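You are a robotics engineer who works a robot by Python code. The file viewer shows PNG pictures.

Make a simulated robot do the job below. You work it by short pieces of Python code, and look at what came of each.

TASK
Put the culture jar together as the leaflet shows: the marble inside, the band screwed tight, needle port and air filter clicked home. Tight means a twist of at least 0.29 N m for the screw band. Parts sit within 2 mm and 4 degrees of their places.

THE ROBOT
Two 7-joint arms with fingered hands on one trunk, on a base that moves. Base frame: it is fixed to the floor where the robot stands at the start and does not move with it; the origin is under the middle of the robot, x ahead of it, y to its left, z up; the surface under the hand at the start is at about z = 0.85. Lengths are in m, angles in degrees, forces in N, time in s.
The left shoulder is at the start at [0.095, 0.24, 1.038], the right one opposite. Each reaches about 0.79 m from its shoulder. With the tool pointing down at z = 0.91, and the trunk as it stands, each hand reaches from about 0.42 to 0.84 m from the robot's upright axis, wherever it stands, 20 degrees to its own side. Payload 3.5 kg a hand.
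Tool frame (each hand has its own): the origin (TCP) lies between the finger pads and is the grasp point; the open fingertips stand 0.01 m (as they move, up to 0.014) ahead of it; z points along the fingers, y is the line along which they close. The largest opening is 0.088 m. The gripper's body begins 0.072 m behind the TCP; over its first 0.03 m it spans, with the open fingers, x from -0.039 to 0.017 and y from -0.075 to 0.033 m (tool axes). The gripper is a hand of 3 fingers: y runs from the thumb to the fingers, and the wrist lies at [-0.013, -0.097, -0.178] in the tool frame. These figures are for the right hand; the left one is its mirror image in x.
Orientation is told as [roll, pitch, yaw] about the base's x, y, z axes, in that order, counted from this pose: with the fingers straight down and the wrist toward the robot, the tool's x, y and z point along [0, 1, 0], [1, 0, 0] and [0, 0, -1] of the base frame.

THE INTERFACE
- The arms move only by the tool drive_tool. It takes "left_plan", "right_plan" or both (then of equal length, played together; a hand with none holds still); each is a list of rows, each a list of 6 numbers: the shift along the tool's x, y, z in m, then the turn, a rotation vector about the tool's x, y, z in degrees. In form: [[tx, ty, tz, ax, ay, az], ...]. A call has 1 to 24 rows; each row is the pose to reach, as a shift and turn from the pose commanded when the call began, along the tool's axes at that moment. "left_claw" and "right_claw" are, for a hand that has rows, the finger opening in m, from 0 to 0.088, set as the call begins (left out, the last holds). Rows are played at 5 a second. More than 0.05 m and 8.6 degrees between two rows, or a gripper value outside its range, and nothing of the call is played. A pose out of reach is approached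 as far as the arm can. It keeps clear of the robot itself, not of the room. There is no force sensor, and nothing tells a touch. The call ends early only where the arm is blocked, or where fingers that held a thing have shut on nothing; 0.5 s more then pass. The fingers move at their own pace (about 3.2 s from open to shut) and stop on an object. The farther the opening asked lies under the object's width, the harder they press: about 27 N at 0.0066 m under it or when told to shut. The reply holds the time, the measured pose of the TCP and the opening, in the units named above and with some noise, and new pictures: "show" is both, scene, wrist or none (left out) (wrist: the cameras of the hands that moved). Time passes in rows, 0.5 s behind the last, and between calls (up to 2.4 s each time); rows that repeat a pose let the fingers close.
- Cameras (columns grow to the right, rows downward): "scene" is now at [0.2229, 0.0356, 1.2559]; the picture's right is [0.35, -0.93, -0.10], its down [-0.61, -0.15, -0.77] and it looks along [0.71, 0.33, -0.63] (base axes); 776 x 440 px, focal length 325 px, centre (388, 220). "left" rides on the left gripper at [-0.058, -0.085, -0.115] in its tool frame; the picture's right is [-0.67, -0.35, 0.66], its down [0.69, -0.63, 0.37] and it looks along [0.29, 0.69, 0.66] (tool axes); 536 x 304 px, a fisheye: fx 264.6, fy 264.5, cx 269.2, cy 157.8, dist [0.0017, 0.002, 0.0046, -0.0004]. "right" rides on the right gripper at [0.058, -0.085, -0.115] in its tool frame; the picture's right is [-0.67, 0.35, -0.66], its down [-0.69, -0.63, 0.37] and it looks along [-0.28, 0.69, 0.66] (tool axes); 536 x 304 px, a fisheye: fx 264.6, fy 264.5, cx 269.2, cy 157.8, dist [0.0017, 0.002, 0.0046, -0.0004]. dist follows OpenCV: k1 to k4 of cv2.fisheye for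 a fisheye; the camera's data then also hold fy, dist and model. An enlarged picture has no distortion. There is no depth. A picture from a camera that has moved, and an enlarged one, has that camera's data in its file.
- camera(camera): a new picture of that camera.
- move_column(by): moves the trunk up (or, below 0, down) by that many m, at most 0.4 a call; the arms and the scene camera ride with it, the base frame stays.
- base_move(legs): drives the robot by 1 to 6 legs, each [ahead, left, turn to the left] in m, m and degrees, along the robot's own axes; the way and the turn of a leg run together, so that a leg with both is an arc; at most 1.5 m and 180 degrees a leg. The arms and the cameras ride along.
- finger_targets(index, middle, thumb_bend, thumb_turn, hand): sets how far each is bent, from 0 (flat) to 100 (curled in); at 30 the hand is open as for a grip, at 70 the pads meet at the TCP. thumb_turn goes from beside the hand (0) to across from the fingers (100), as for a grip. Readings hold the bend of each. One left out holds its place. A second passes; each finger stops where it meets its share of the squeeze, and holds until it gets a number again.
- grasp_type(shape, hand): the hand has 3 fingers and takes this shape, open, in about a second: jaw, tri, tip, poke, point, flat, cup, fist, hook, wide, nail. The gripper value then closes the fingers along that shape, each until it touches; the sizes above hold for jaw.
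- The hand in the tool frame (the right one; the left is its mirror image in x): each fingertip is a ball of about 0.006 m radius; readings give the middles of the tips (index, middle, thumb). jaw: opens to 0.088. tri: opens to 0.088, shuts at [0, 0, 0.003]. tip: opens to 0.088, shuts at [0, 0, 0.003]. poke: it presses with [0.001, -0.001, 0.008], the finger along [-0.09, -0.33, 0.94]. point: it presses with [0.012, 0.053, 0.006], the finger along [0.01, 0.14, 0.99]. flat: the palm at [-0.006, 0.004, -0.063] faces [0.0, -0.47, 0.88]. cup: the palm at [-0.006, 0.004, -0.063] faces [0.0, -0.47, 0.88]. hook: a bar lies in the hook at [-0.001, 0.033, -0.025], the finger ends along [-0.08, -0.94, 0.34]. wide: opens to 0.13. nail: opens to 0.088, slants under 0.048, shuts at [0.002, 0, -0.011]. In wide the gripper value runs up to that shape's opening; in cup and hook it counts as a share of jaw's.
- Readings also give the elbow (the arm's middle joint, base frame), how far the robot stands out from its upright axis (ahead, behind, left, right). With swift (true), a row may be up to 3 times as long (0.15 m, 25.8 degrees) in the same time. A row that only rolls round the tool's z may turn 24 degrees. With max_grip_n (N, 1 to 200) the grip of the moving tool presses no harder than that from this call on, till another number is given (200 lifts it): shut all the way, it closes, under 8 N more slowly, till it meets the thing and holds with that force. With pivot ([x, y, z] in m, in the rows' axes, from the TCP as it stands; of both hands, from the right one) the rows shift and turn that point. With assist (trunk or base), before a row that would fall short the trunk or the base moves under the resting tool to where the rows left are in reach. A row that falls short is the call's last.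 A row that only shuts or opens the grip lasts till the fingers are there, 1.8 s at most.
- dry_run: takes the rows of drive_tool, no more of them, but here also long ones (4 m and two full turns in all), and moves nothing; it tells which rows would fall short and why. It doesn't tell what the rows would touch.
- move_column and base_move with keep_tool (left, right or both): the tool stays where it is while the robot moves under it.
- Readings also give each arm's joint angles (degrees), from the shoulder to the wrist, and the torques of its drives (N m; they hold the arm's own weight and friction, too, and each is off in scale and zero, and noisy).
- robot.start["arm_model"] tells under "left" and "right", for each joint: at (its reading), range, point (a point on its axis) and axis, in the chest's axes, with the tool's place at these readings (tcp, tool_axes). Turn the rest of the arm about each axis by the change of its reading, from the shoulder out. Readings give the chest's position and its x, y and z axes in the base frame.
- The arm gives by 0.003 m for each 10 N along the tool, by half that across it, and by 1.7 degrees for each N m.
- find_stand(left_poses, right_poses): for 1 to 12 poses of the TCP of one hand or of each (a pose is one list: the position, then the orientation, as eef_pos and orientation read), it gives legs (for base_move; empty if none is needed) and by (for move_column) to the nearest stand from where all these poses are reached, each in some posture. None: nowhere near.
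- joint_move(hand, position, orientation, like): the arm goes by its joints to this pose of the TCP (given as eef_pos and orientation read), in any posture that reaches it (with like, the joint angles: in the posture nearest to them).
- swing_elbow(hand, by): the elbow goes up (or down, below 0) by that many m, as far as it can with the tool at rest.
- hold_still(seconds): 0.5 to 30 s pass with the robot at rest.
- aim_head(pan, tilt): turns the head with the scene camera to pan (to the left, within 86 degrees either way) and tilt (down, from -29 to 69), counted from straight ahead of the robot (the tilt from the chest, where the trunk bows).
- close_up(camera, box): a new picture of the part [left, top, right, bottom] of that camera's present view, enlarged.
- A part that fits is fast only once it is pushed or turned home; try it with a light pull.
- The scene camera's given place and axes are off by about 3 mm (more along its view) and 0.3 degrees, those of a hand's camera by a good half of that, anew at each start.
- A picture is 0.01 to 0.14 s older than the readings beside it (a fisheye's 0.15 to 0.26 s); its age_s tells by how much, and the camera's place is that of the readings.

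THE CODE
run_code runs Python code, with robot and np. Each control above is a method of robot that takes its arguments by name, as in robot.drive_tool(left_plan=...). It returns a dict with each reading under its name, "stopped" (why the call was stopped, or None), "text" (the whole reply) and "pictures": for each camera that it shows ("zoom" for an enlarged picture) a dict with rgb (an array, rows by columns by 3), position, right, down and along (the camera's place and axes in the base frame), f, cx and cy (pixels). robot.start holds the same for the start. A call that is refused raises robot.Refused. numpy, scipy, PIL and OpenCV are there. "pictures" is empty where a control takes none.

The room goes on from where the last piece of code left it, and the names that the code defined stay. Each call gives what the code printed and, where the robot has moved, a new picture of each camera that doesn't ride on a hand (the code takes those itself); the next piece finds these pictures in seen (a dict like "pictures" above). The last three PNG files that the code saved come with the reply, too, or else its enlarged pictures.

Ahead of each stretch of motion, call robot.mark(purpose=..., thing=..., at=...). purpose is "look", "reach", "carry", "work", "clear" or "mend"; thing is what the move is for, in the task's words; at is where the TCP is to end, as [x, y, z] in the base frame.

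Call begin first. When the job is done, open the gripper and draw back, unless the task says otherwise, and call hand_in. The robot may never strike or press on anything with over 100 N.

Request:
begin()

```text
The code runs in /workdir/runs/start0.
clock: 0.0
left_eef_pos: [0.3891, 0.361, 1.1639]
left_orientation: [0.1, 0.0, -0.1]
left_width: 0.0876
left_shape: jaw
left_bend: [30.0, 30.0, 30.0, 97.0]
left_fingertips: [[-0.0055, 0.0491, 0.0025], [0.0089, 0.05, 0.0028], [0.0002, -0.0502, 0.0008]]
left_joint angles: [17.1, 108.3, 52.9, 109.5, 150.4, -125.9, 81.4]
left_joint torques: [4.04, 12.53, 4.03, -3.43, -0.24, 0.14, -0.05]
left_elbow: [0.1351, 0.5184, 1.1537]
right_eef_pos: [0.4046, 0.0105, 1.2281]
right_orientation: [0.0, 0.1, 0.0]
right_width: 0.0876
right_shape: jaw
right_bend: [30.0, 30.0, 30.0, 97.0]
right_fingertips: [[0.0048, 0.0485, 0.0024], [-0.0091, 0.0498, 0.0037], [-0.0002, -0.0503, 0.0011]]
right_joint angles: [162.5, 48.3, -84.3, 91.8, -107.6, 116.8, -140.8]
right_joint torques: [6.24, 3.28, 4.22, -4.6, -0.39, -0.25, 0.07]
right_elbow: [0.2578, -0.2766, 1.3273]
trunk travel left (down, up): [-0.133, 0.321]
robot x, y, heading: [-0.0002, 0.0018, -0.2]
stands out: [0.469, 0.237, 0.588, 0.33]
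chest position: [0.055, 0.0017, 1.0478]
chest axes: [[0.9625, -0.0004, -0.2712], [0.0, 1.0, -0.0014], [0.2712, 0.0013, 0.9625]]
head pan, tilt: [21.5, 24.2]
at 0 s; pictures: scene
```

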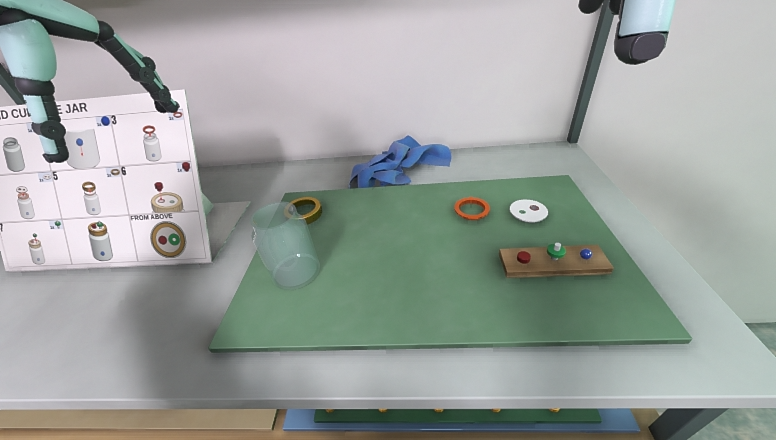

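```python
print(robot.start.keys())
print(robot.start['arm_model'])
from PIL import Image
def save(p,n): Image.fromarray(p['rgb']).save(n)
r=robot.close_up(camera='scene',box=[0,85,230,280]); print(r['text']); z1=r['pictures']['zoom']; save(z1,'a.png'); print(z1['rgb'].shape, {k:v for k,v in z1.items() if k!='rgb'})
r=robot.close_up(camera='scene',box=[440,180,630,290]); z2=r['pictures']['zoom']; save(z2,'b.png')
r=robot.close_up(camera='scene',box=[210,180,400,300]); z3=r['pictures']['zoom']; save(z3,'c.png')
```

```text
dict_keys(['stopped', 'text', 'clock', 'left_eef_pos', 'left_orientation', 'left_width', 'left_shape', 'left_bend', 'left_fingertips', 'left_joint angles', 'left_joint torques', 'left_elbow', 'right_eef_pos', 'right_orientation', 'right_width', 'right_shape', 'right_bend', 'right_fingertips', 'right_joint angles', 'right_joint torques', 'right_elbow', 'trunk travel left (down, up)', 'robot x, y, heading', 'stands out', 'chest position', 'chest axes', 'head pan, tilt', 'pictures', 'arm_model'])
{'left': {'at': [17.14, 108.26, 52.89, 109.47, 150.44, -125.86, 81.35], 'range': [[-66.0, 170.0], [-23.0, 147.0], [-147.0, 147.0], [2.0, 144.0], [-164.0, 164.0], [-164.0, 164.0], [-172.0, 172.0]], 'point': [[0.0365, 0.1716, 0.0008], [0.0424, 0.2387, 0.0017], [0.0417, 0.3245, 0.0301], [0.0501, 0.5161, 0.122], [0.0826, 0.485, 0.2067], [0.1452, 0.3697, 0.3502], [0.1891, 0.3698, 0.3171]], 'axis': [[0.0013, -0.9549, -0.2968], [0.9548, -0.0871, 0.2843], [0.0068, -0.9495, -0.3138], [0.9407, 0.1125, -0.3199], [-0.3219, 0.5927, -0.7382], [-0.9152, -0.1289, -0.3819], [-0.7979, -0.0015, 0.6028]], 'slides': [False, False, False, False, False, False, False], 'tcp': [0.2872, 0.3574, 0.2058], 'tool_axes': [[0.0002, 1.0, 0.0028], [0.9616, -0.001, 0.2745], [0.2745, 0.0026, -0.9616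]]}, 'right': {'at': [162.49, 48.27, -84.3, 91.85, -107.64, 116.81, -140.8], 'range': [[-66.0, 170.0], [-23.0, 147.0], [-147.0, 147.0], [2.0, 144.0], [-164.0, 164.0], [-164.0, 164.0], [-172.0, 172.0]], 'point': [[0.0366, -0.1745, 0.0003], [0.0425, -0.2304, 0.0374], [0.0656, -0.2533, 0.1217], [0.121, -0.2786, 0.3256], [0.1331, -0.1958, 0.3725], [0.1429, -0.0063, 0.4145], [0.1867, -0.0061, 0.3812]], 'axis': [[-0.0005, -0.9557, 0.2942], [0.9545, -0.0882, -0.2847], [0.255, -0.253, 0.9333], [-0.9652, -0.008, 0.2616], [0.0505, 0.9751, 0.2159], [0.0666, 0.6727, -0.7369], [0.7966, 0.0024, -0.6045]], 'slides': [False, False, False, False, False, False, False], 'tcp': [0.2845, 0.0069, 0.2698], 'tool_axes': [[-0.0014, 1.0, 0.0021], [0.9622, 0.0008, 0.2724], [0.2724, 0.0024, -0.9622]]}}
2.26 times; it has an f, cx and cy of its own
(440, 776, 3) {'position': array([0.2229, 0.0356, 1.2559]), 'right': array([ 0.3532, -0.9304, -0.0982]), 'down': array([-0.6146, -0.1516, -0.7741]), 'along': array([ 0.7054,  0.3338, -0.6253]), 'f': 733.8, 'cx': 875.5, 'cy': 304.6, 'age_s': 0.034}
at 0 s; pictures: a.png, b.png, c.png
```

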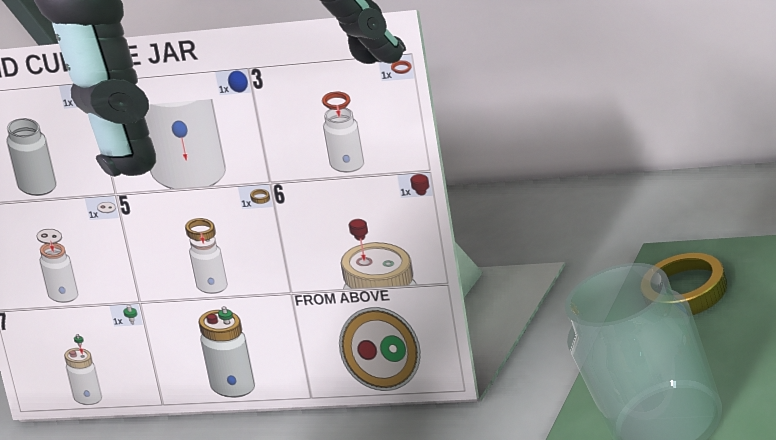

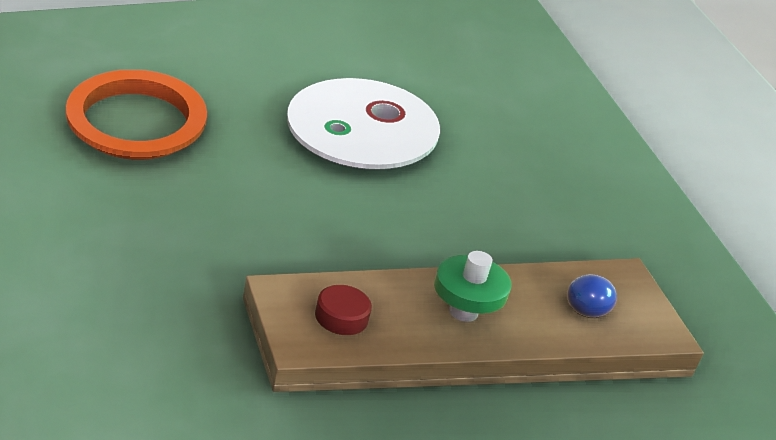

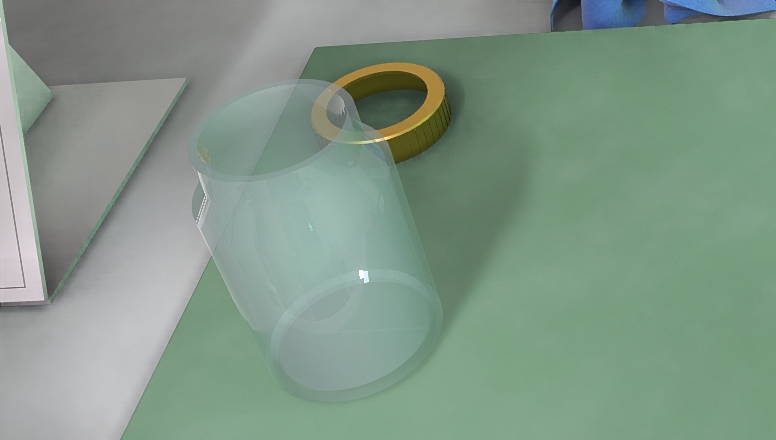

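```python
r=robot.close_up(camera='scene',box=[0,160,130,235]); save(r['pictures']['zoom'],'a.png')
r=robot.close_up(camera='scene',box=[90,160,220,270]); save(r['pictures']['zoom'],'b.png')
r=robot.close_up(camera='scene',box=[90,100,220,175]); save(r['pictures']['zoom'],'c.png')
```

```text
at 0 s; pictures: a.png, b.png, c.png
```

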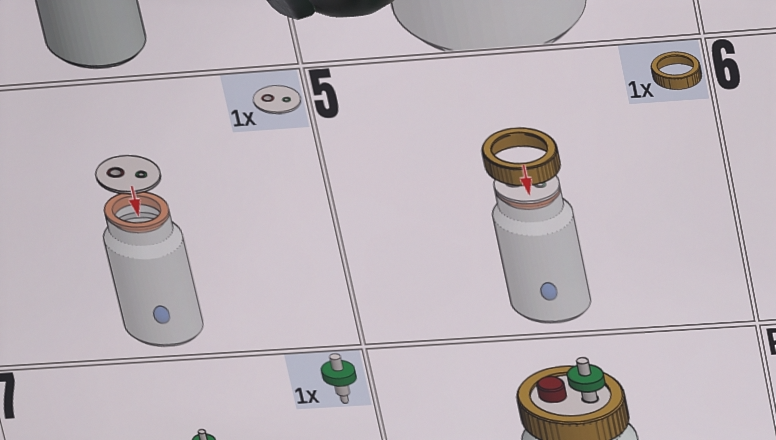

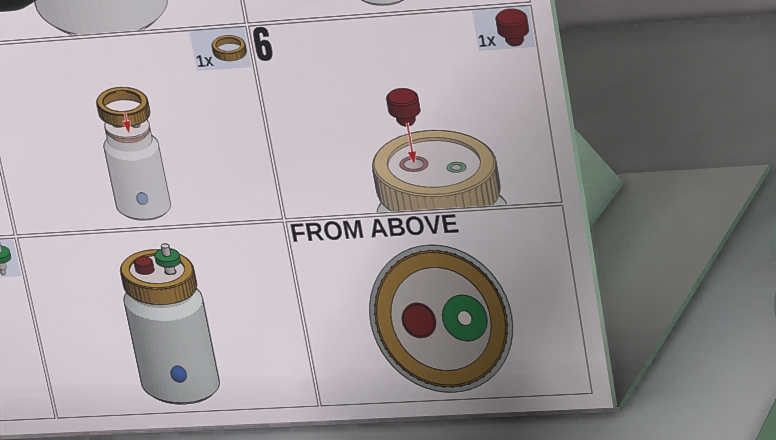

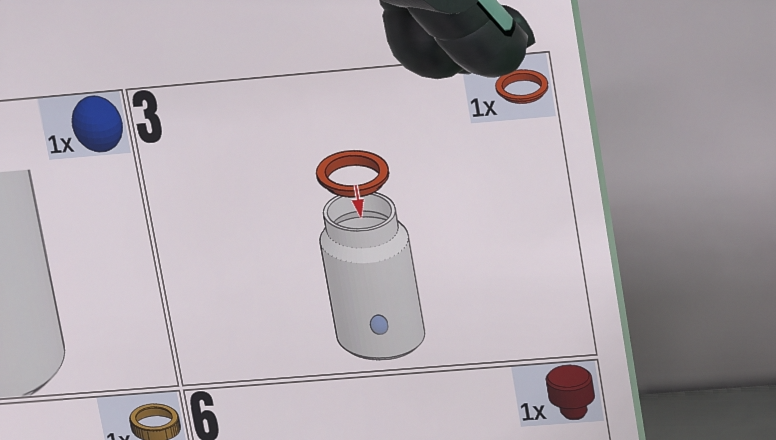

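```python
r=robot.camera(camera='left'); pl=r['pictures']['left']; save(pl,'a.png'); print({k:v for k,v in pl.items() if k!='rgb'})
r=robot.camera(camera='right'); pr=r['pictures']['right']; save(pr,'b.png'); print({k:v for k,v in pr.items() if k!='rgb'})
r=robot.close_up(camera='scene',box=[0,205,130,280]); save(r['pictures']['zoom'],'c.png')
```

```text
{'position': array([0.3038, 0.3038, 1.2805]), 'right': array([-0.3483, -0.6682, -0.6574]), 'down': array([-0.6285,  0.6868, -0.3651]), 'along': array([ 0.6954,  0.286 , -0.6591]), 'f': 264.6, 'cx': 269.2, 'cy': 157.8, 'fy': 264.5, 'dist': array([ 0.0017,  0.002 ,  0.0046, -0.0004]), 'model': 'fisheye', 'age_s': 0.231}
{'position': array([0.3186, 0.0684, 1.3437]), 'right': array([ 0.3501, -0.6681,  0.6566]), 'down': array([-0.6284, -0.6873, -0.3644]), 'along': array([ 0.6947, -0.2849, -0.6604]), 'f': 264.6, 'cx': 269.2, 'cy': 157.8, 'fy': 264.5, 'dist': array([ 0.0017,  0.002 ,  0.0046, -0.0004]), 'model': 'fisheye', 'age_s': 0.207}
at 0 s; pictures: a.png, b.png, c.png
```

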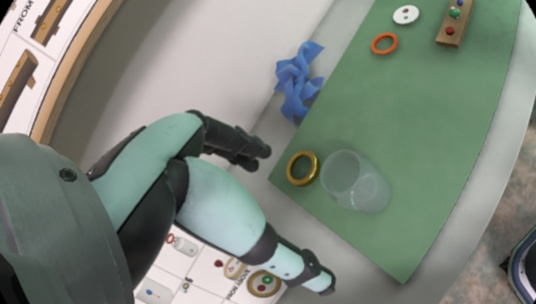

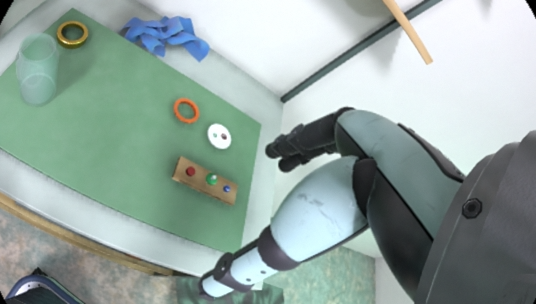

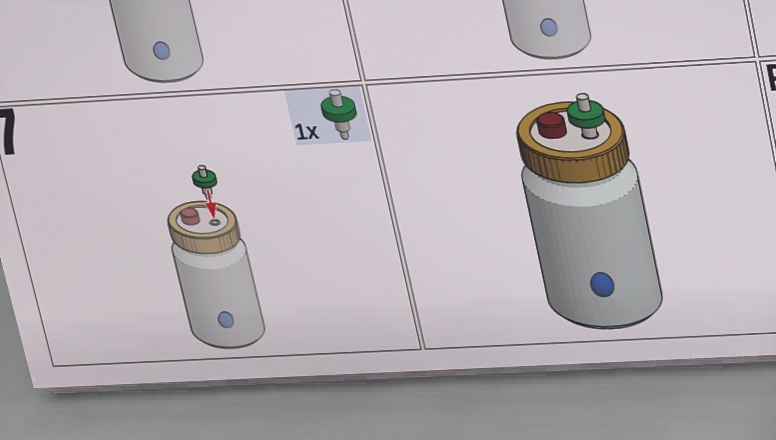

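```python
import cv2
from scipy.spatial.transform import Rotation as Rot
from scipy.optimize import least_squares
def ray(p,u,v):
    if p.get('model')=='fisheye':
        K=np.array([[p['f'],0,p['cx']],[0,p['fy'],p['cy']],[0,0,1]])
        x,y=cv2.fisheye.undistortPoints(np.array([[[u,v]]],float),K,np.array(p['dist']))[0,0]
    else:
        x=(u-p['cx'])/p['f']; y=(v-p['cy'])/p.get('fy',p['f'])
    d=x*p['right']+y*p['down']+p['along']; return d/np.linalg.norm(d)
def proj(p,P):
    P=np.atleast_2d(P)-p['position']
    M=np.array([p['right'],p['down'],p['along']]).T
    c=np.linalg.solve(M,P.T).T
    if p.get('model')=='fisheye':
        K=np.array([[p['f'],0,p['cx']],[0,p['fy'],p['cy']],[0,0,1]])
        return cv2.fisheye.projectPoints(c.reshape(-1,1,3),np.zeros(3),np.zeros(3),K,np.array(p['dist']))[0].reshape(-1,2)
    return np.c_[c[:,0]/c[:,2]*p['f']+p['cx'],c[:,1]/c[:,2]*p.get('fy',p['f'])+p['cy']]
def onz(p,u,v,z):
    d=ray(p,u,v); return p['position']+d*(z-p['position'][2])/d[2]
def tri(obs):
    A=np.zeros((3,3));b=np.zeros(3)
    for p,u,v in obs:
        d=ray(p,u,v);M=np.eye(3)-np.outer(d,d);A+=M;b+=M@p['position']
    X=np.linalg.solve(A,b)
    return X,[float(np.linalg.norm(np.cross(X-p['position'],ray(p,u,v)))) for p,u,v in obs]
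def zoom(cam,u,v,w):
    W,H=(776,440) if cam=='scene' else (536,304)
    h=w*H/W
    l=min(max(u-w/2,0),W-w); t=min(max(v-h/2,0),H-h)
    return robot.close_up(camera=cam,box=[int(round(l)),int(round(t)),int(round(l+w)),int(round(t+h))])['pictures']['zoom']
S0=robot.start['pictures']['scene']
for n,(u,v) in dict(jar=(297,271),band=(303,211),gasket=(472,210),lid=(529,212),port=(523,259),filt=(556,256),marble=(586,256),m1=(210,350),m2=(690,340),m3=(568,176),m4=(285,193)).items():
    print(n,onz(S0,u,v,0.85).round(3))
zr1=zoom('right',205,150,150); save(zr1,'a.png'); print({k:v for k,v in zr1.items() if k!='rgb'},zr1['rgb'].shape)
zl1=zoom('left',338,180,140); save(zl1,'b.png')
zr2=zoom('right',70,60,160); save(zr2,'c.png')
```

```text
jar [0.511 0.357 0.85 ]
band [0.665 0.444 0.85 ]
gasket [0.751 0.099 0.85 ]
lid [ 0.769 -0.006  0.85 ]
port [ 0.639 -0.002  0.85 ]
filt [ 0.66  -0.052  0.85 ]
marble [ 0.672 -0.096  0.85 ]
m1 [0.346 0.396 0.85 ]
m2 [ 0.55  -0.202  0.85 ]
m3 [ 0.918 -0.078  0.85 ]
m4 [0.717 0.527 0.85 ]
{'position': array([0.3186, 0.0684, 1.3437]), 'right': array([ 0.3501, -0.6681,  0.6566]), 'down': array([-0.6284, -0.6873, -0.3644]), 'along': array([ 0.6947, -0.2849, -0.6604]), 'f': 851.2, 'cx': 500.5, 'cy': 296.4, 'age_s': 0.207} (536, 536, 3)
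at 0 s; pictures: a.png, b.png, c.png
```

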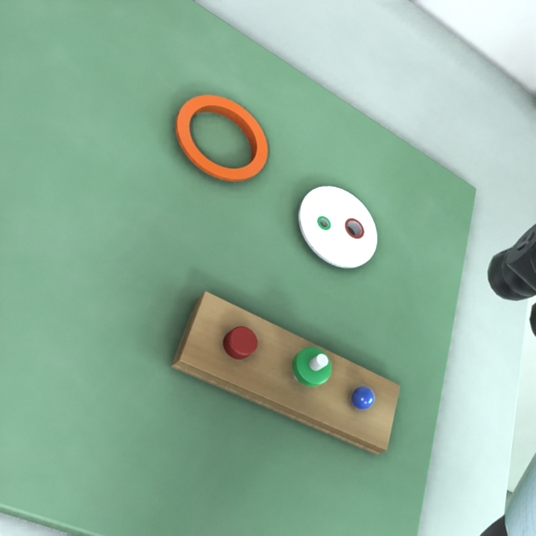

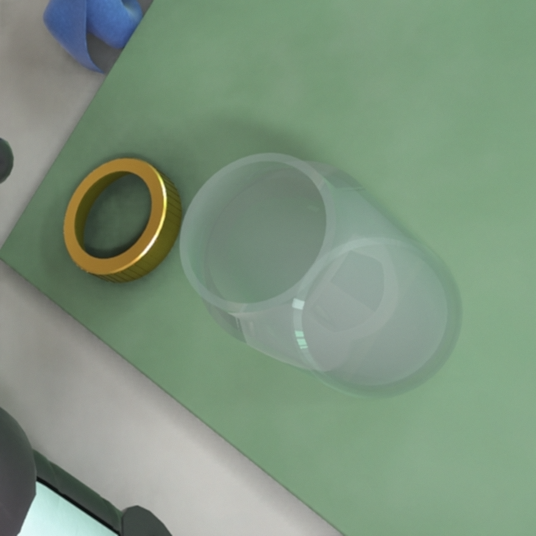

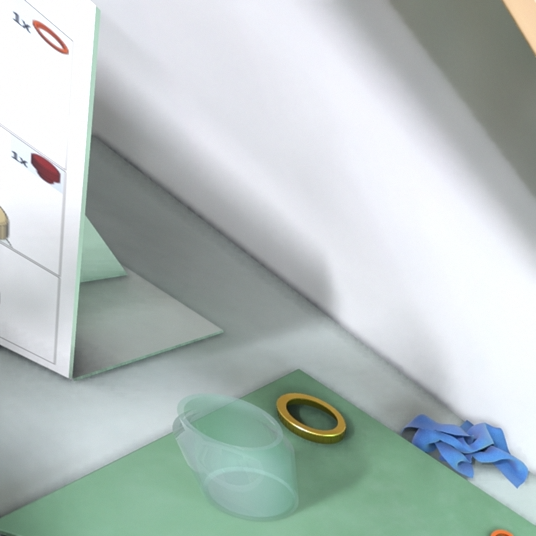

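```python
def cam(c): return robot.camera(camera=c)['pictures'][c]
def zat(c,P,size,p=None):
    p=p or cam(c)
    P=np.array(P,float)
    uv=proj(p,P)[0]
    d=np.linalg.norm(P-p['position'])
    W,H=(776,440) if c=='scene' else (536,304)
    pts=np.array([P+s*size/2*a for a in np.eye(3) for s in(-1,1)])
    q=proj(p,pts)
    l,t=q.min(0); r,b=q.max(0)
    box=[int(max(0,l)),int(max(0,t)),int(min(W,r+1)),int(min(H,b+1))]
    return robot.close_up(camera=c,box=box)['pictures']['zoom']
J={}
for c,n in zip(['scene','left','right'],'abc'):
    J[c]=zat(c,[0.51,0.357,0.91],0.15); save(J[c],n+'.png'); print(J[c]['f'],J[c]['rgb'].shape)
```

```text
1987.5 (440, 776, 3)
1770.9 (536, 536, 3)
742.1 (536, 536, 3)
at 0 s; pictures: a.png, b.png, c.png
```

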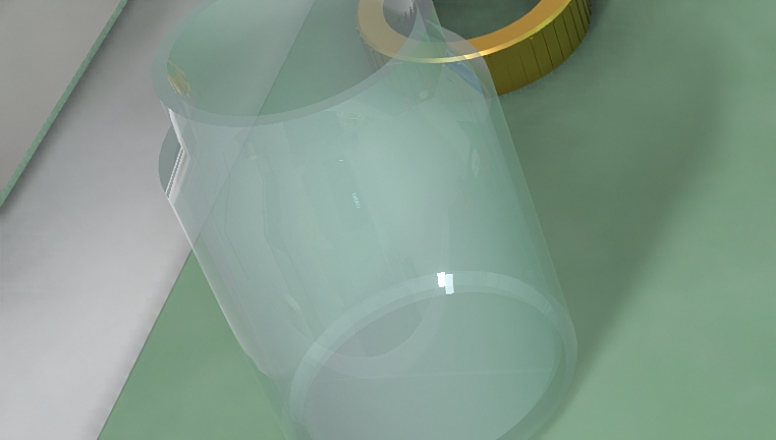

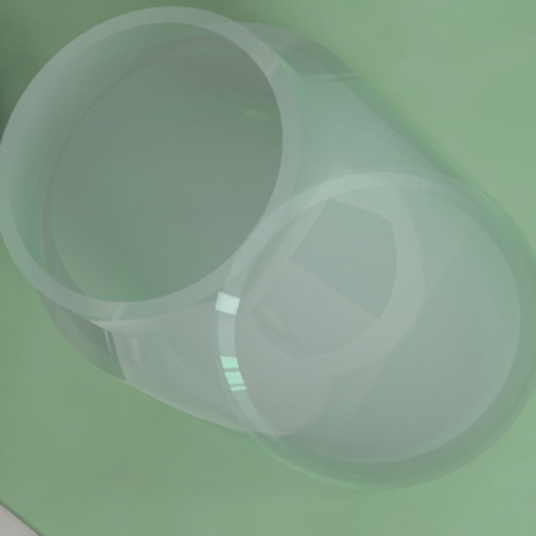

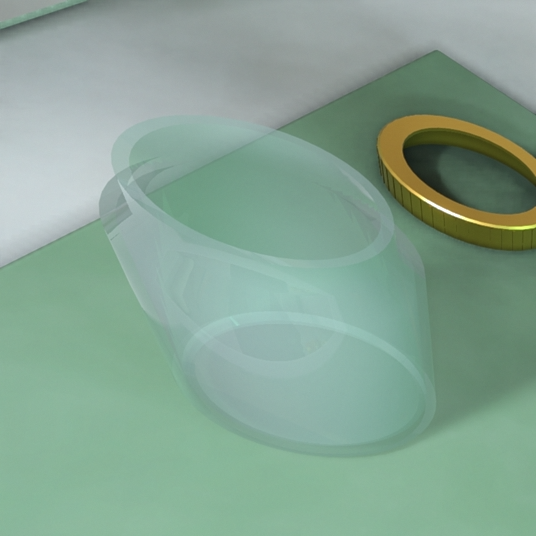

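```python
def circ(c,r,n=90,axis=None):
    a=np.linspace(0,2*np.pi,n,endpoint=False)
    P=np.c_[r*np.cos(a),r*np.sin(a),0*a]
    if axis is not None:
        R,_=Rot.align_vectors([axis],[[0,0,1]]); P=R.apply(P)
    return np.array(c)+P
def fitc(obs,x0,fixz=None,fixr=None):
    def un(x):
        x=np.array(x)
        if fixz is not None: x[2]=fixz
        if fixr is not None: x[3]=fixr
        return x
    def res(x):
        x=un(x);o=[]
        for p,pts in obs:
            for u,v in pts:
                P=onz(p,u,v,x[2]); o.append(np.linalg.norm(P[:2]-x[:2])-x[3])
        return np.array(o)*1000
    s=least_squares(res,x0,loss='soft_l1',f_scale=0.3)
    return un(s.x),float(np.sqrt(np.mean(res(s.x)**2)))
def over(p,curves,name,scale=1):
    im=p['rgb'].copy()
    if scale!=1: im=cv2.resize(im,None,fx=scale,fy=scale,interpolation=cv2.INTER_CUBIC)
    for C in curves:
        for u,v in proj(p,C):
            if abs(u)<5000 and abs(v)<5000: cv2.circle(im,(int(round((u+.5)*scale-.5)),int(round((v+.5)*scale-.5))),1,(255,0,255),-1)
    Image.fromarray(im).save(name)
rim_obs=[(z3,[(189,155),(200,174),(240,181),(300,168),(340,135),(355,105),(335,83),(300,79),(250,91),(205,123)]),
(J['left'],[(165,6),(240,24),(285,72),(302,135),(285,215),(200,298),(120,321),(50,295),(5,238),(10,115),(75,35)]),
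(J['right'],[(111,160),(130,126),(180,115),(270,127),(350,168),(394,225),(370,260),(320,267),(240,254),(160,220)])]
for i in range(3):
    print(fitc([o for j,o in enumerate(rim_obs) if j!=i],[0.51,0.35,0.98,0.035]))
rim,e=fitc(rim_obs,[0.51,0.35,0.98,0.035]); print(rim,e)
# mat corner
print(tri([(z3,315,47),(J['right'],436,50),(zl1,0,259)]))
print(tri([(S0,568,175.5),(zr1,476,188)]))
base_obs=[(z3,[(442,322),(425,362),(380,392),(330,403),(285,392)]),(J['left'],[(380,491),(450,474),(500,437),(310,477)]),(J['right'],[(436,405),(415,443),(350,457),(280,448),(220,420)])]
base,e=fitc(base_obs,[0.51,0.35,0.85,0.04]); print(base,e)
over(z3,[circ(rim[:3],rim[3]),circ(base[:3],base[3])],'a.png')
over(J['left'],[circ(rim[:3],rim[3]),circ(base[:3],base[3])],'b.png')
over(J['right'],[circ(rim[:3],rim[3]),circ(base[:3],base[3])],'c.png')
```

```text
(array([0.49686613, 0.35072626, 0.98512938, 0.03213084]), 1.2666437795057301)
(array([0.49647391, 0.34671493, 0.9872913 , 0.03219905]), 2.5339633884172925)
(array([0.50098025, 0.35126883, 0.98173015, 0.03232105]), 1.4591688878785423)
[0.4995489  0.35124713 0.98252679 0.03234874] 2.1908303709088717
(array([0.6977207 , 0.51444742, 0.86197578]), [0.005152362722788633, 0.0029650885039449746, 0.0022709346650577216])
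(array([ 0.91194738, -0.07323259,  0.85357487]), [0.003537747325514599, 0.0035377473255147895])
[0.50099094 0.3513612  0.86173369 0.04079115] 1.7833293419602565
at 0 s; pictures: a.png, b.png, c.png
```

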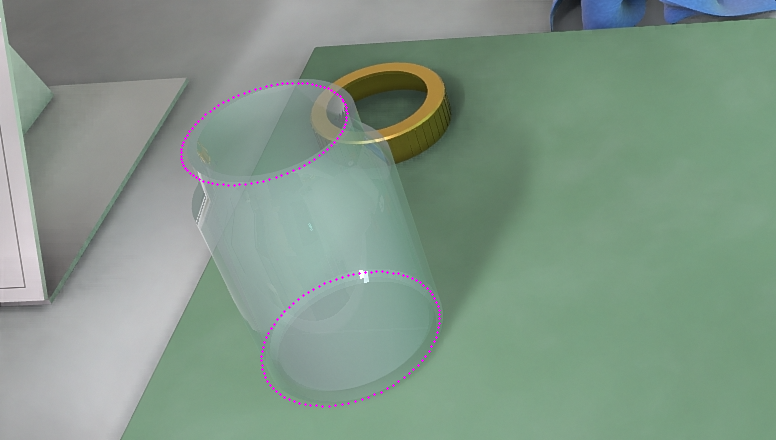

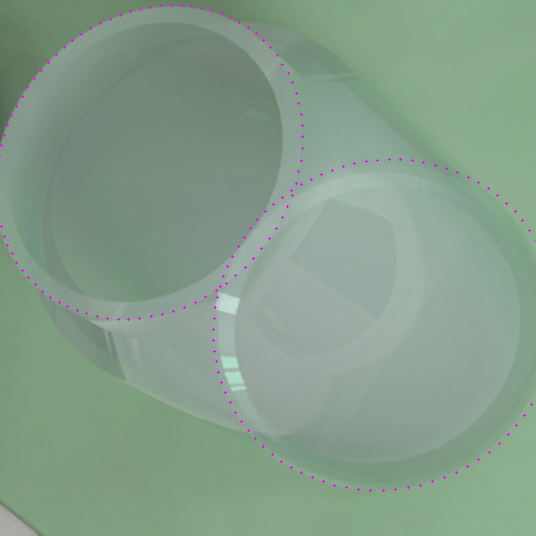

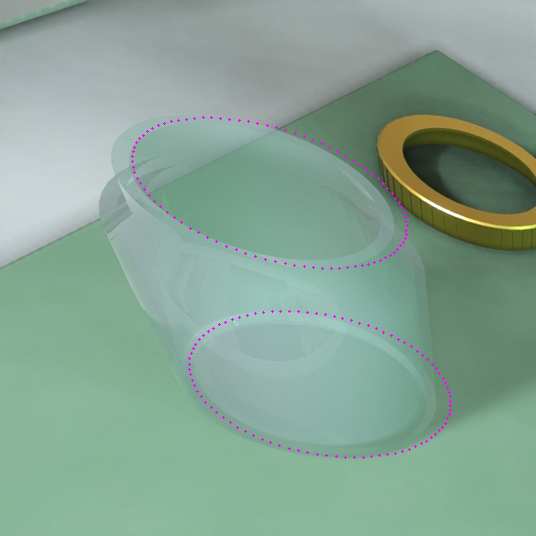

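```python
for i in range(3):
    r=robot.camera(camera='right'); p=r['pictures']['right']; print(p['position'],p['along'], list(r.keys()))
print(r['text'])
Z={}
Z['sg']=zoom('scene',500,211,130); save(Z['sg'],'a.png')
Z['sr']=zoom('scene',557,258,130); save(Z['sr'],'b.png')
Z['lb']=zat('left',[0.648,0.433,0.868],0.10); save(Z['lb'],'c.png')
print(onz(S0,100,404,0.85),onz(S0,700,398,0.85))
```

```text
[0.3186 0.0684 1.3437] [ 0.6947 -0.2849 -0.6604] ['stopped', 'text', 'taken', 'pictures']
[0.3186 0.0684 1.3437] [ 0.6947 -0.2849 -0.6604] ['stopped', 'text', 'taken', 'pictures']
[0.3186 0.0684 1.3437] [ 0.6947 -0.2849 -0.6604] ['stopped', 'text', 'taken', 'pictures']
taken
[0.24154975 0.48127458 0.85      ] [ 0.47422469 -0.19227546  0.85      ]
at 0 s; pictures: a.png, b.png, c.png
```

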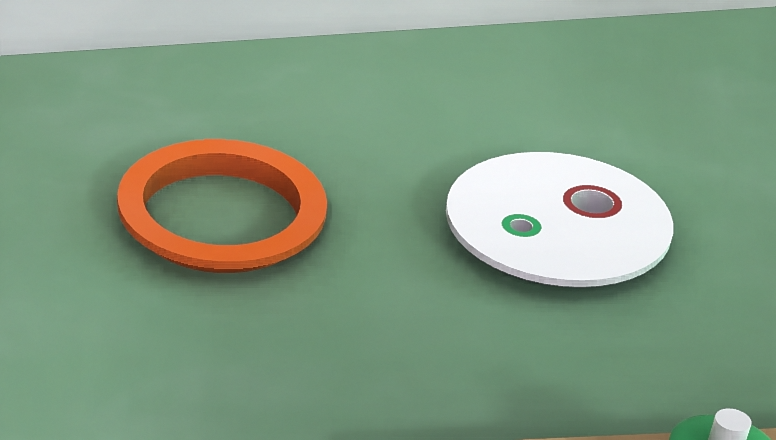

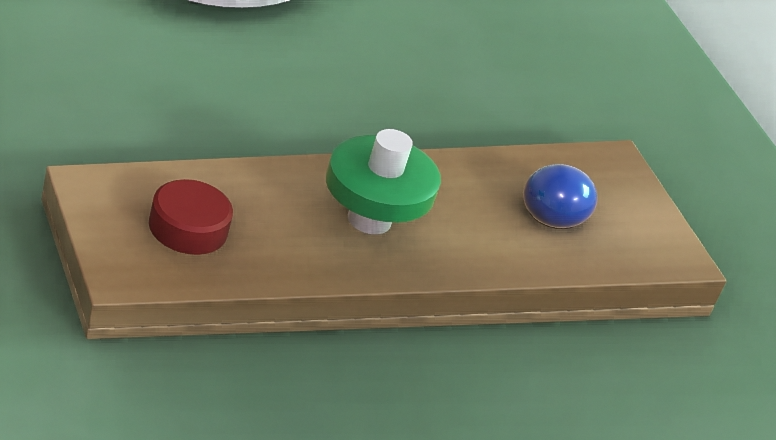

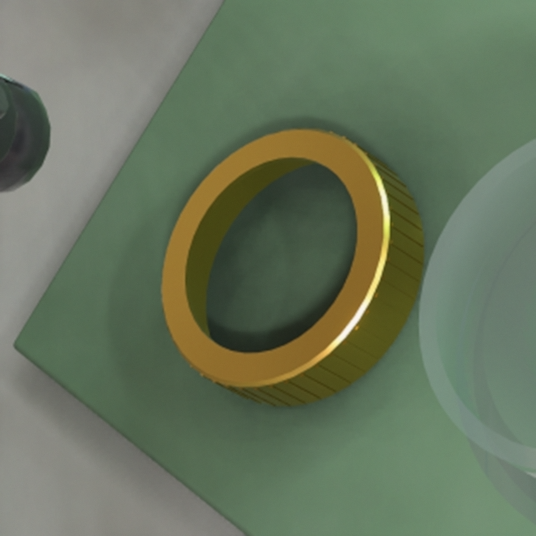

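```python
Z['rr']=zat('right',[0.625,-0.043,0.875],0.17); save(Z['rr'],'a.png')
Z['rg']=zat('right',[0.74,0.045,0.865],0.19); save(Z['rg'],'b.png')
Z['lr']=zat('left',[0.68,0.01,0.87],0.26); save(Z['lr'],'c.png')
```

```text
at 0 s; pictures: a.png, b.png, c.png
```

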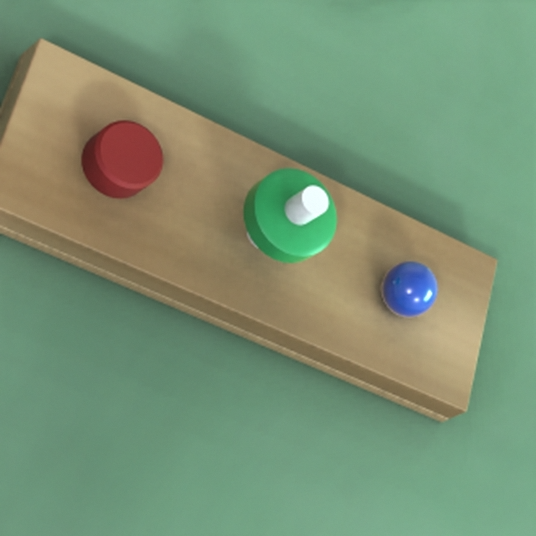

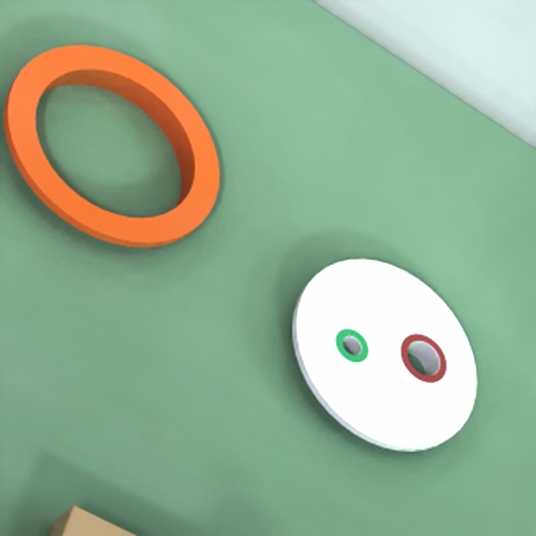

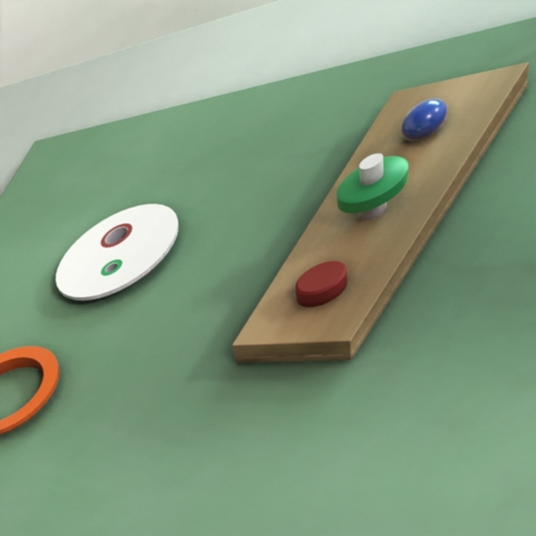

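```python
def corr(p,e):
    q=dict(p); M=np.array([p['right'],p['down'],p['along']]).T
    U,_,Vt=np.linalg.svd(M); M=U@Vt
    q['position']=p['position']+M@e[:3]
    M2=M@Rot.from_rotvec(e[3:]).as_matrix()
    q['right'],q['down'],q['along']=M2.T
    return q
def rays(p,pts):
    pts=np.array(pts,float).reshape(-1,2)
    if p.get('model')=='fisheye':
        return np.array([ray(p,u,v) for u,v in pts])
    x=(pts[:,0]-p['cx'])/p['f']; y=(pts[:,1]-p['cy'])/p['f']
    d=np.outer(x,p['right'])+np.outer(y,p['down'])+p['along']
    return d/np.linalg.norm(d,axis=1)[:,None]
OBS=[] # (cam, poseid, pic, feature, pts)
FE={}
def addp(f,*items):
    for c,pid,p,uv in items: OBS.append((c,pid,p,f,uv))
def s_(k,*uv): return ('scene','s0',Z[k],uv)
def r_(k,*uv): return ('right','r0',Z[k],uv)
def l_(k,*uv): return ('left','l0',Z[k],uv)
Z['S0']=S0;Z['zr1']=zr1;Z['z3']=z3;Z['Jr']=J['right'];Z['Jl']=J['left']
addp('rA',s_('sr',48,167),r_('rr',41,39),l_('lr',233,345))
addp('rB',s_('sr',634,141),r_('rr',497,260),l_('lr',394,91))
addp('rC',s_('sr',725,280),r_('rr',467,410),l_('lr',528,63))
addp('rD',s_('sr',92,304),l_('lr',351,341))
addp('marble',s_('sr',560.5,195.5),r_('rr',409.5,289),l_('lr',424.5,119))
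addp('ftop',s_('sr',394,140),r_('rr',314.5,199),l_('lr',371,161.5))
addp('ptop',s_('sr',193,204),r_('rr',129.5,151.5),l_('lr',321,276))
addp('hg',s_('sg',521.5,225),r_('rg',352,345.5),l_('lr',111.5,267))
addp('hr',s_('sg',592,201),r_('rg',423.5,358),l_('lr',116,235))
addp('mFR',r_('zr1',476,188),l_('lr',35,141))
addp('mFL',s_('z3',315,47),r_('Jr',436,50),l_('lb',15,346))
addp('Crim',('scene','s0',z3,rim_obs[0][1]),('left','l0',J['left'],rim_obs[1][1]),('right','r0',J['right'],rim_obs[2][1]))
FE['Crim']=rim.copy()
CE={c:np.zeros(6) for c in ['scene','left','right']}; PE={}
def bundle(samez=(),verbose=True,extra=None):
    feats=sorted({o[3] for o in OBS}); pids=sorted({o[1] for o in OBS}); cams=list(CE)
    for f in feats:
        if f not in FE: FE[f]=tri([(o[2],*o[4]) for o in OBS if o[3]==f])[0]
    for q in pids: PE.setdefault(q,np.zeros(6))
    keys=[(CE,c) for c in cams]+[(PE,q) for q in pids]+[(FE,f) for f in feats]
    x0=np.concatenate([d[k] for d,k in keys])
    def put(x):
        i=0
        for d,k in keys:
            n=len(d[k]); d[k]=x[i:i+n].copy(); i+=n
    def res(x,rep=False):
        put(x); o=[]
        for c in cams:
            s=1 if c=='scene' else 0.6
            o.append(CE[c]/(s*np.array([.003,.003,.005,.0052,.0052,.0052])))
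        for q in pids: o.append(PE[q]/np.array([.0004]*3+[.0012]*3))
        cache={}
        for c,q,p,f,uv in OBS:
            if id(p) not in cache: cache[id(p)]=corr(p,CE[c]+PE[q])
            pc=cache[id(p)]; d=rays(pc,uv); X=FE[f]
            if f[0]=='C':
                t=(X[2]-pc['position'][2])/d[:,2]; P=pc['position']+d*t[:,None]
                rad=P[:,:2]-X[:2]; rn=np.linalg.norm(rad,axis=1); n=np.c_[rad/rn[:,None],0*rn]
                tg=np.cross([0,0,1],n); m=np.cross(d,tg); m/=np.linalg.norm(m,axis=1)[:,None]
                e=(rn-X[3])*np.abs((m*n).sum(1))/t/0.0008*min(1,np.sqrt(6/len(d)))
            else:
                v=X-pc['position']; e=(v/np.linalg.norm(v)-d[0])/0.0006
            o.append(e)
            if rep and np.linalg.norm(e)>2: print('  big',c,q,f,np.linalg.norm(e).round(1))
        for g in samez:
            z=np.array([FE[f][2] for f in g]); o.append((z-z.mean())/0.0002)
        if extra: o.append(np.array(extra()))
        return np.concatenate(o)
    s=least_squares(res,x0,x_scale=0.001,loss='soft_l1',f_scale=2); res(s.x,True)
    if verbose:
        print('cost',s.cost)
        for c in cams: print(c,(CE[c][:3]*1000).round(1),np.degrees(CE[c][3:]).round(2))
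        for f in feats: print(f,FE[f].round(4))
SZ=[['rA','rB','rC','rD'],['hg','hr'],['mFR','mFL']]
bundle(SZ)
```

```text
big scene s0 Crim 4.7
  big left l0 Crim 2.6
  big right r0 Crim 2.5
cost 21.720092108403026
scene [-3.3  0.5  3.2] [-0.03 -0.14 -0.12]
left [ 0.2  0.4 -2.2] [ 0.09  0.05 -0.19]
right [ 1.1 -0.   2.9] [-0.05 -0.04  0.16]
Crim [0.4979 0.3498 0.9842 0.0323]
ftop [ 0.6269 -0.0373  0.9024]
hg [0.7377 0.0134 0.8704]
hr [ 0.755  -0.006   0.8704]
mFL [0.6984 0.5145 0.8622]
mFR [ 0.9    -0.0685  0.8622]
marble [ 0.6412 -0.08    0.8807]
ptop [0.6119 0.0054 0.8836]
rA [0.6259 0.0412 0.8742]
rB [ 0.6745 -0.1005  0.8742]
rC [ 0.628  -0.1161  0.8742]
rD [0.579  0.0255 0.8742]
at 0 s; pictures: none, as the robot has not moved
```

```python
from scipy.ndimage import map_coordinates, gaussian_filter
def cp(c,pid,p): return corr(p,CE[c]+PE.get(pid,np.zeros(6)))
def edges(p,c,r,k=5,n=60,sel=None,minmag=0,axis=None):
    P=circ(c,r,n,axis); uv=proj(p,P); t=np.roll(uv,-1,0)-np.roll(uv,1,0); nr=np.c_[t[:,1],-t[:,0]]; nr/=np.linalg.norm(nr,axis=1)[:,None]
    im=gaussian_filter(p['rgb'].astype(float),(1,1,0)); H,W=im.shape[:2]
    s=np.arange(-k,k+.01,.25); out=[]
    for i in range(n):
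        if sel is not None and not sel(P[i],uv[i]): continue
        tt=t[i]/np.linalg.norm(t[i]); prof=0
        q=uv[i]+np.outer(s,nr[i])
        if q.min()<2 or q[:,0].max()>W-3 or q[:,1].max()>H-3: continue
        for o in(-2,-1,0,1,2):
            qq=q+o*tt
            prof=prof+np.array([map_coordinates(im[...,ch],[qq[:,1],qq[:,0]],order=1) for ch in range(3)]).T/5
        g=np.linalg.norm(gaussian_filter(np.gradient(prof,axis=0),(2,0)),axis=1)*4; j=g.argmax()
        if 0<j<len(s)-1 and g[j]>minmag: out.append(q[j])
    return np.array(out)
def near(p,c): 
    v=p['position'][:2]-np.array(c[:2]); v/=np.linalg.norm(v)
    return lambda P,uv:(P[:2]-c[:2])@v/np.linalg.norm(P[:2]-c[:2])>0.3
sg=cp('scene','s0',Z['sg']); sr=cp('scene','s0',Z['sr']); lb=cp('left','l0',Z['lb']); sz3=cp('scene','s0',z3); rg=cp('right','r0',Z['rg']); rr=cp('right','r0',Z['rr'])
g_o=fitc([(sg,[(118,195),(140,160),(215,139),(290,160),(327,203),(300,243),(225,261),(150,241)]),(rg,[(9,110),(30,61),(80,45),(160,75),(219,170),(200,222),(150,243),(60,203)])],[.73,.09,.87,.03]);print('gasket outer',g_o)
g_i=fitc([(sg,[(144,197),(170,164),(218,153),(270,167),(300,203),(275,234),(225,245),(170,231)]),(rg,[(36,115),(55,77),(90,69),(150,93),(194,165),(178,205),(140,217),(75,188)])],[.73,.09,.87,.03]);print('gasket inner',g_i)
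l_o=fitc([(sg,[(447,203),(475,166),(545,152),(630,175),(673,225),(650,264),(580,280),(490,256)]),(rg,[(297,320),(315,276),(360,259),(430,290),(477,385),(460,430),(415,449),(340,410)])],[.745,.0,.87,.03],fixz=.8704);print('lid',l_o)
b_i=fitc([(lb,[(186,280),(215,205),(300,158),(345,185),(357,235),(325,310),(250,353),(205,333)]),(sz3,[(327,112),(350,81),(395,71),(427,92),(410,118),(365,132)])],[.64,.43,.88,.03]);print('band inner',b_i)
b_o=fitc([(lb,[(162,285),(195,192),(300,129),(360,150),(389,230),(350,330),(250,387),(190,360)]),(sz3,[(311,115),(340,78),(400,63),(445,92),(420,127),(360,144)])],[.64,.43,.88,.03]);print('band outer',b_o)
def zfit(p,c,r,pts):
    f=lambda z:[np.linalg.norm(onz(p,u,v,z[0])[:2]-c[:2])-r for u,v in pts]
    return least_squares(f,[c[2]-0.005]).x
print('band bottom',zfit(lb,b_o[0],b_o[0][3]+.0005,[(424,255),(405,325),(360,380),(290,406)]))
print('gasket inner bottom',zfit(sg,g_i[0],g_i[0][3],[(215,175),(180,180),(260,184)]),'flange bottom',zfit(sg,g_o[0],g_o[0][3],[(225,268),(170,258)]))
print('lid bottom edge',zfit(sg,l_o[0],l_o[0][3],[(580,287),(520,277)]))
p_o=fitc([(sr,[(153,200),(187,180),(220,190),(233,212),(200,232),(165,220)])],[.61,0,.88,.01],fixz=.883);print('port',p_o, zfit(sr,p_o[0],p_o[0][3],[(195,253),(170,248)]))
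f_o=fitc([(sr,[(330,165),(345,141),(425,152),(441,178),(425,199),(390,206),(350,193)]),(rr,[(255,205),(290,168),(337,213),(300,254),(268,238)])],[.627,-.037,.89,.012]);print('filter',f_o, zfit(sr,f_o[0],f_o[0][3],[(390,222),(360,215)]))
print('stem',fitc([(sr,[(376,139),(393,129),(412,141),(395,152)])],[.627,-.037,.9,.004],fixz=.9024))
print('stem low',fitc([(sr,[(348,217),(355,229),(372,234),(390,226)])],[.627,-.037,.9,.004],fixz=.8742))
print('marble r',np.linalg.norm(FE['marble']-rr['position'])*np.arccos(ray(rr,382,289)@ray(rr,438,289))/2)
```

```text
gasket outer (array([0.73137004, 0.102993  , 0.86967392, 0.03224556]), 0.4830791852414248)
gasket inner (array([0.73121831, 0.10300445, 0.86971072, 0.0241816 ]), 0.3739373588785467)
lid (array([0.74624988, 0.0031948 , 0.8704    , 0.0322824 ]), 0.5352056452531471)
band inner (array([0.63972698, 0.42520834, 0.87992549, 0.02769749]), 0.6101020699562014)
band outer (array([0.64036708, 0.42542869, 0.87849126, 0.03685799]), 0.6205476291602728)
band bottom [0.86197961]
gasket inner bottom [0.86090398] flange bottom [0.86683119]
lid bottom edge [0.86772496]
port (array([0.6117543 , 0.00520993, 0.883     , 0.00943413]), 0.1349339702373009) [0.87524887]
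filter (array([ 0.62823951, -0.03770004,  0.89096977,  0.01260343]), 0.33812001579312106) [0.88534072]
stem (array([ 0.62692729, -0.03738606,  0.9024    ,  0.00415651]), 0.05660327505428167)
stem low (array([ 0.62688155, -0.03734801,  0.8742    ,  0.00492167]), 0.1301224407616835)
marble r 0.007871575767869222
at 0 s; pictures: none, as the robot has not moved
```

```python
R0=np.array([[0,1,0],[1,0,0],[0,0,-1.]]).T
def ori2R(o): return Rot.from_euler('xyz',o,degrees=True).as_matrix()@R0
def R2ori(R): return Rot.from_matrix(R@R0.T).as_euler('xyz',degrees=True)
def Rz(a): return Rot.from_euler('z',a,degrees=True).as_matrix()
def down(yaw): return Rz(yaw)@R0
def side(az,tilt):
    z=np.array([np.cos(np.radians(az)),np.sin(np.radians(az)),0]); x=np.array([0,0,-1.]); y=np.cross(z,x)
    return np.array([x,y,z]).T@Rot.from_euler('y',tilt,degrees=True).as_matrix()
PSI=18.9
U=Rz(PSI)[:,0];W=Rz(PSI)[:,1]
def uw(P): return np.array([P[:2]@U[:2],P[:2]@W[:2]]).round(3)
for n,uv in dict(leafBR=(212,262),leafBL=(5,271),edge1=(100,404),edge2=(700,398),foot=(250,202)).items(): print(n,uw(onz(S0,*uv,0.855)))
print('leaf top right',tri([(z1,417,10),(zr2,97,6)]))
print(side(PSI-60,15).round(2))
jar=FE['Crim'][:3]
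rp=[[.641,-.08,.885,0,0,PSI],[.731,.103,.87,0,0,PSI+20],[.746,.003,.87,0,0,PSI+20],[.64,.425,.872,0,0,PSI+45],[.498,.35,.99,0,0,PSI+120],[.498,.35,.99,0,0,PSI-50],[.498,.35,1.06,0,0,PSI+80]]
lp=[[.498,.35,.92,*R2ori(side(PSI-60,15))]]
print(robot.find_stand(left_poses=lp*len(rp),right_poses=rp))
print(robot.dry_run(right_plan=[[0,0.2,-0.0+0.25,0,0,0]]))
save(robot.close_up(camera='right',box=[0,190,200,304])['pictures']['zoom'],'a.png')
save(robot.close_up(camera='left',box=[440,180,536,304])['pictures']['zoom'],'b.png')
```

```text
leafBR [0.626 0.339]
leafBL [0.628 0.767]
edge1 [0.382 0.372]
edge2 [ 0.384 -0.332]
foot [0.813 0.337]
leaf top right (array([0.6074874 , 0.55303473, 1.12370702]), [0.0030129645112122795, 0.003012964511212581])
[[-0.2   0.66  0.73]
 [ 0.17  0.75 -0.63]
 [-0.97  0.   -0.26]]
{'stopped': None, 'text': 'legs: [[0.075, 0.15, 0.0], [0.0, 0.0, 30.0]]\nby: 0.0', 'legs': [[0.075, 0.15, 0.0], [0.0, 0.0, 30.0]], 'by': 0.0, 'pictures': {}}
{'stopped': None, 'text': 'every row is in reach\nright fingertips at the last pose, as now bent (base frame): [[0.652, 0.014, 0.977], [0.653, 0.0, 0.976], [0.553, 0.009, 0.978]]', 'every row is in reach': '', 'right fingertips at the last pose, as now bent (base frame)': [[0.652, 0.014, 0.977], [0.653, 0.0, 0.976], [0.553, 0.009, 0.978]], 'pictures': {}}
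at 0 s; pictures: scene, a.png, b.png
```

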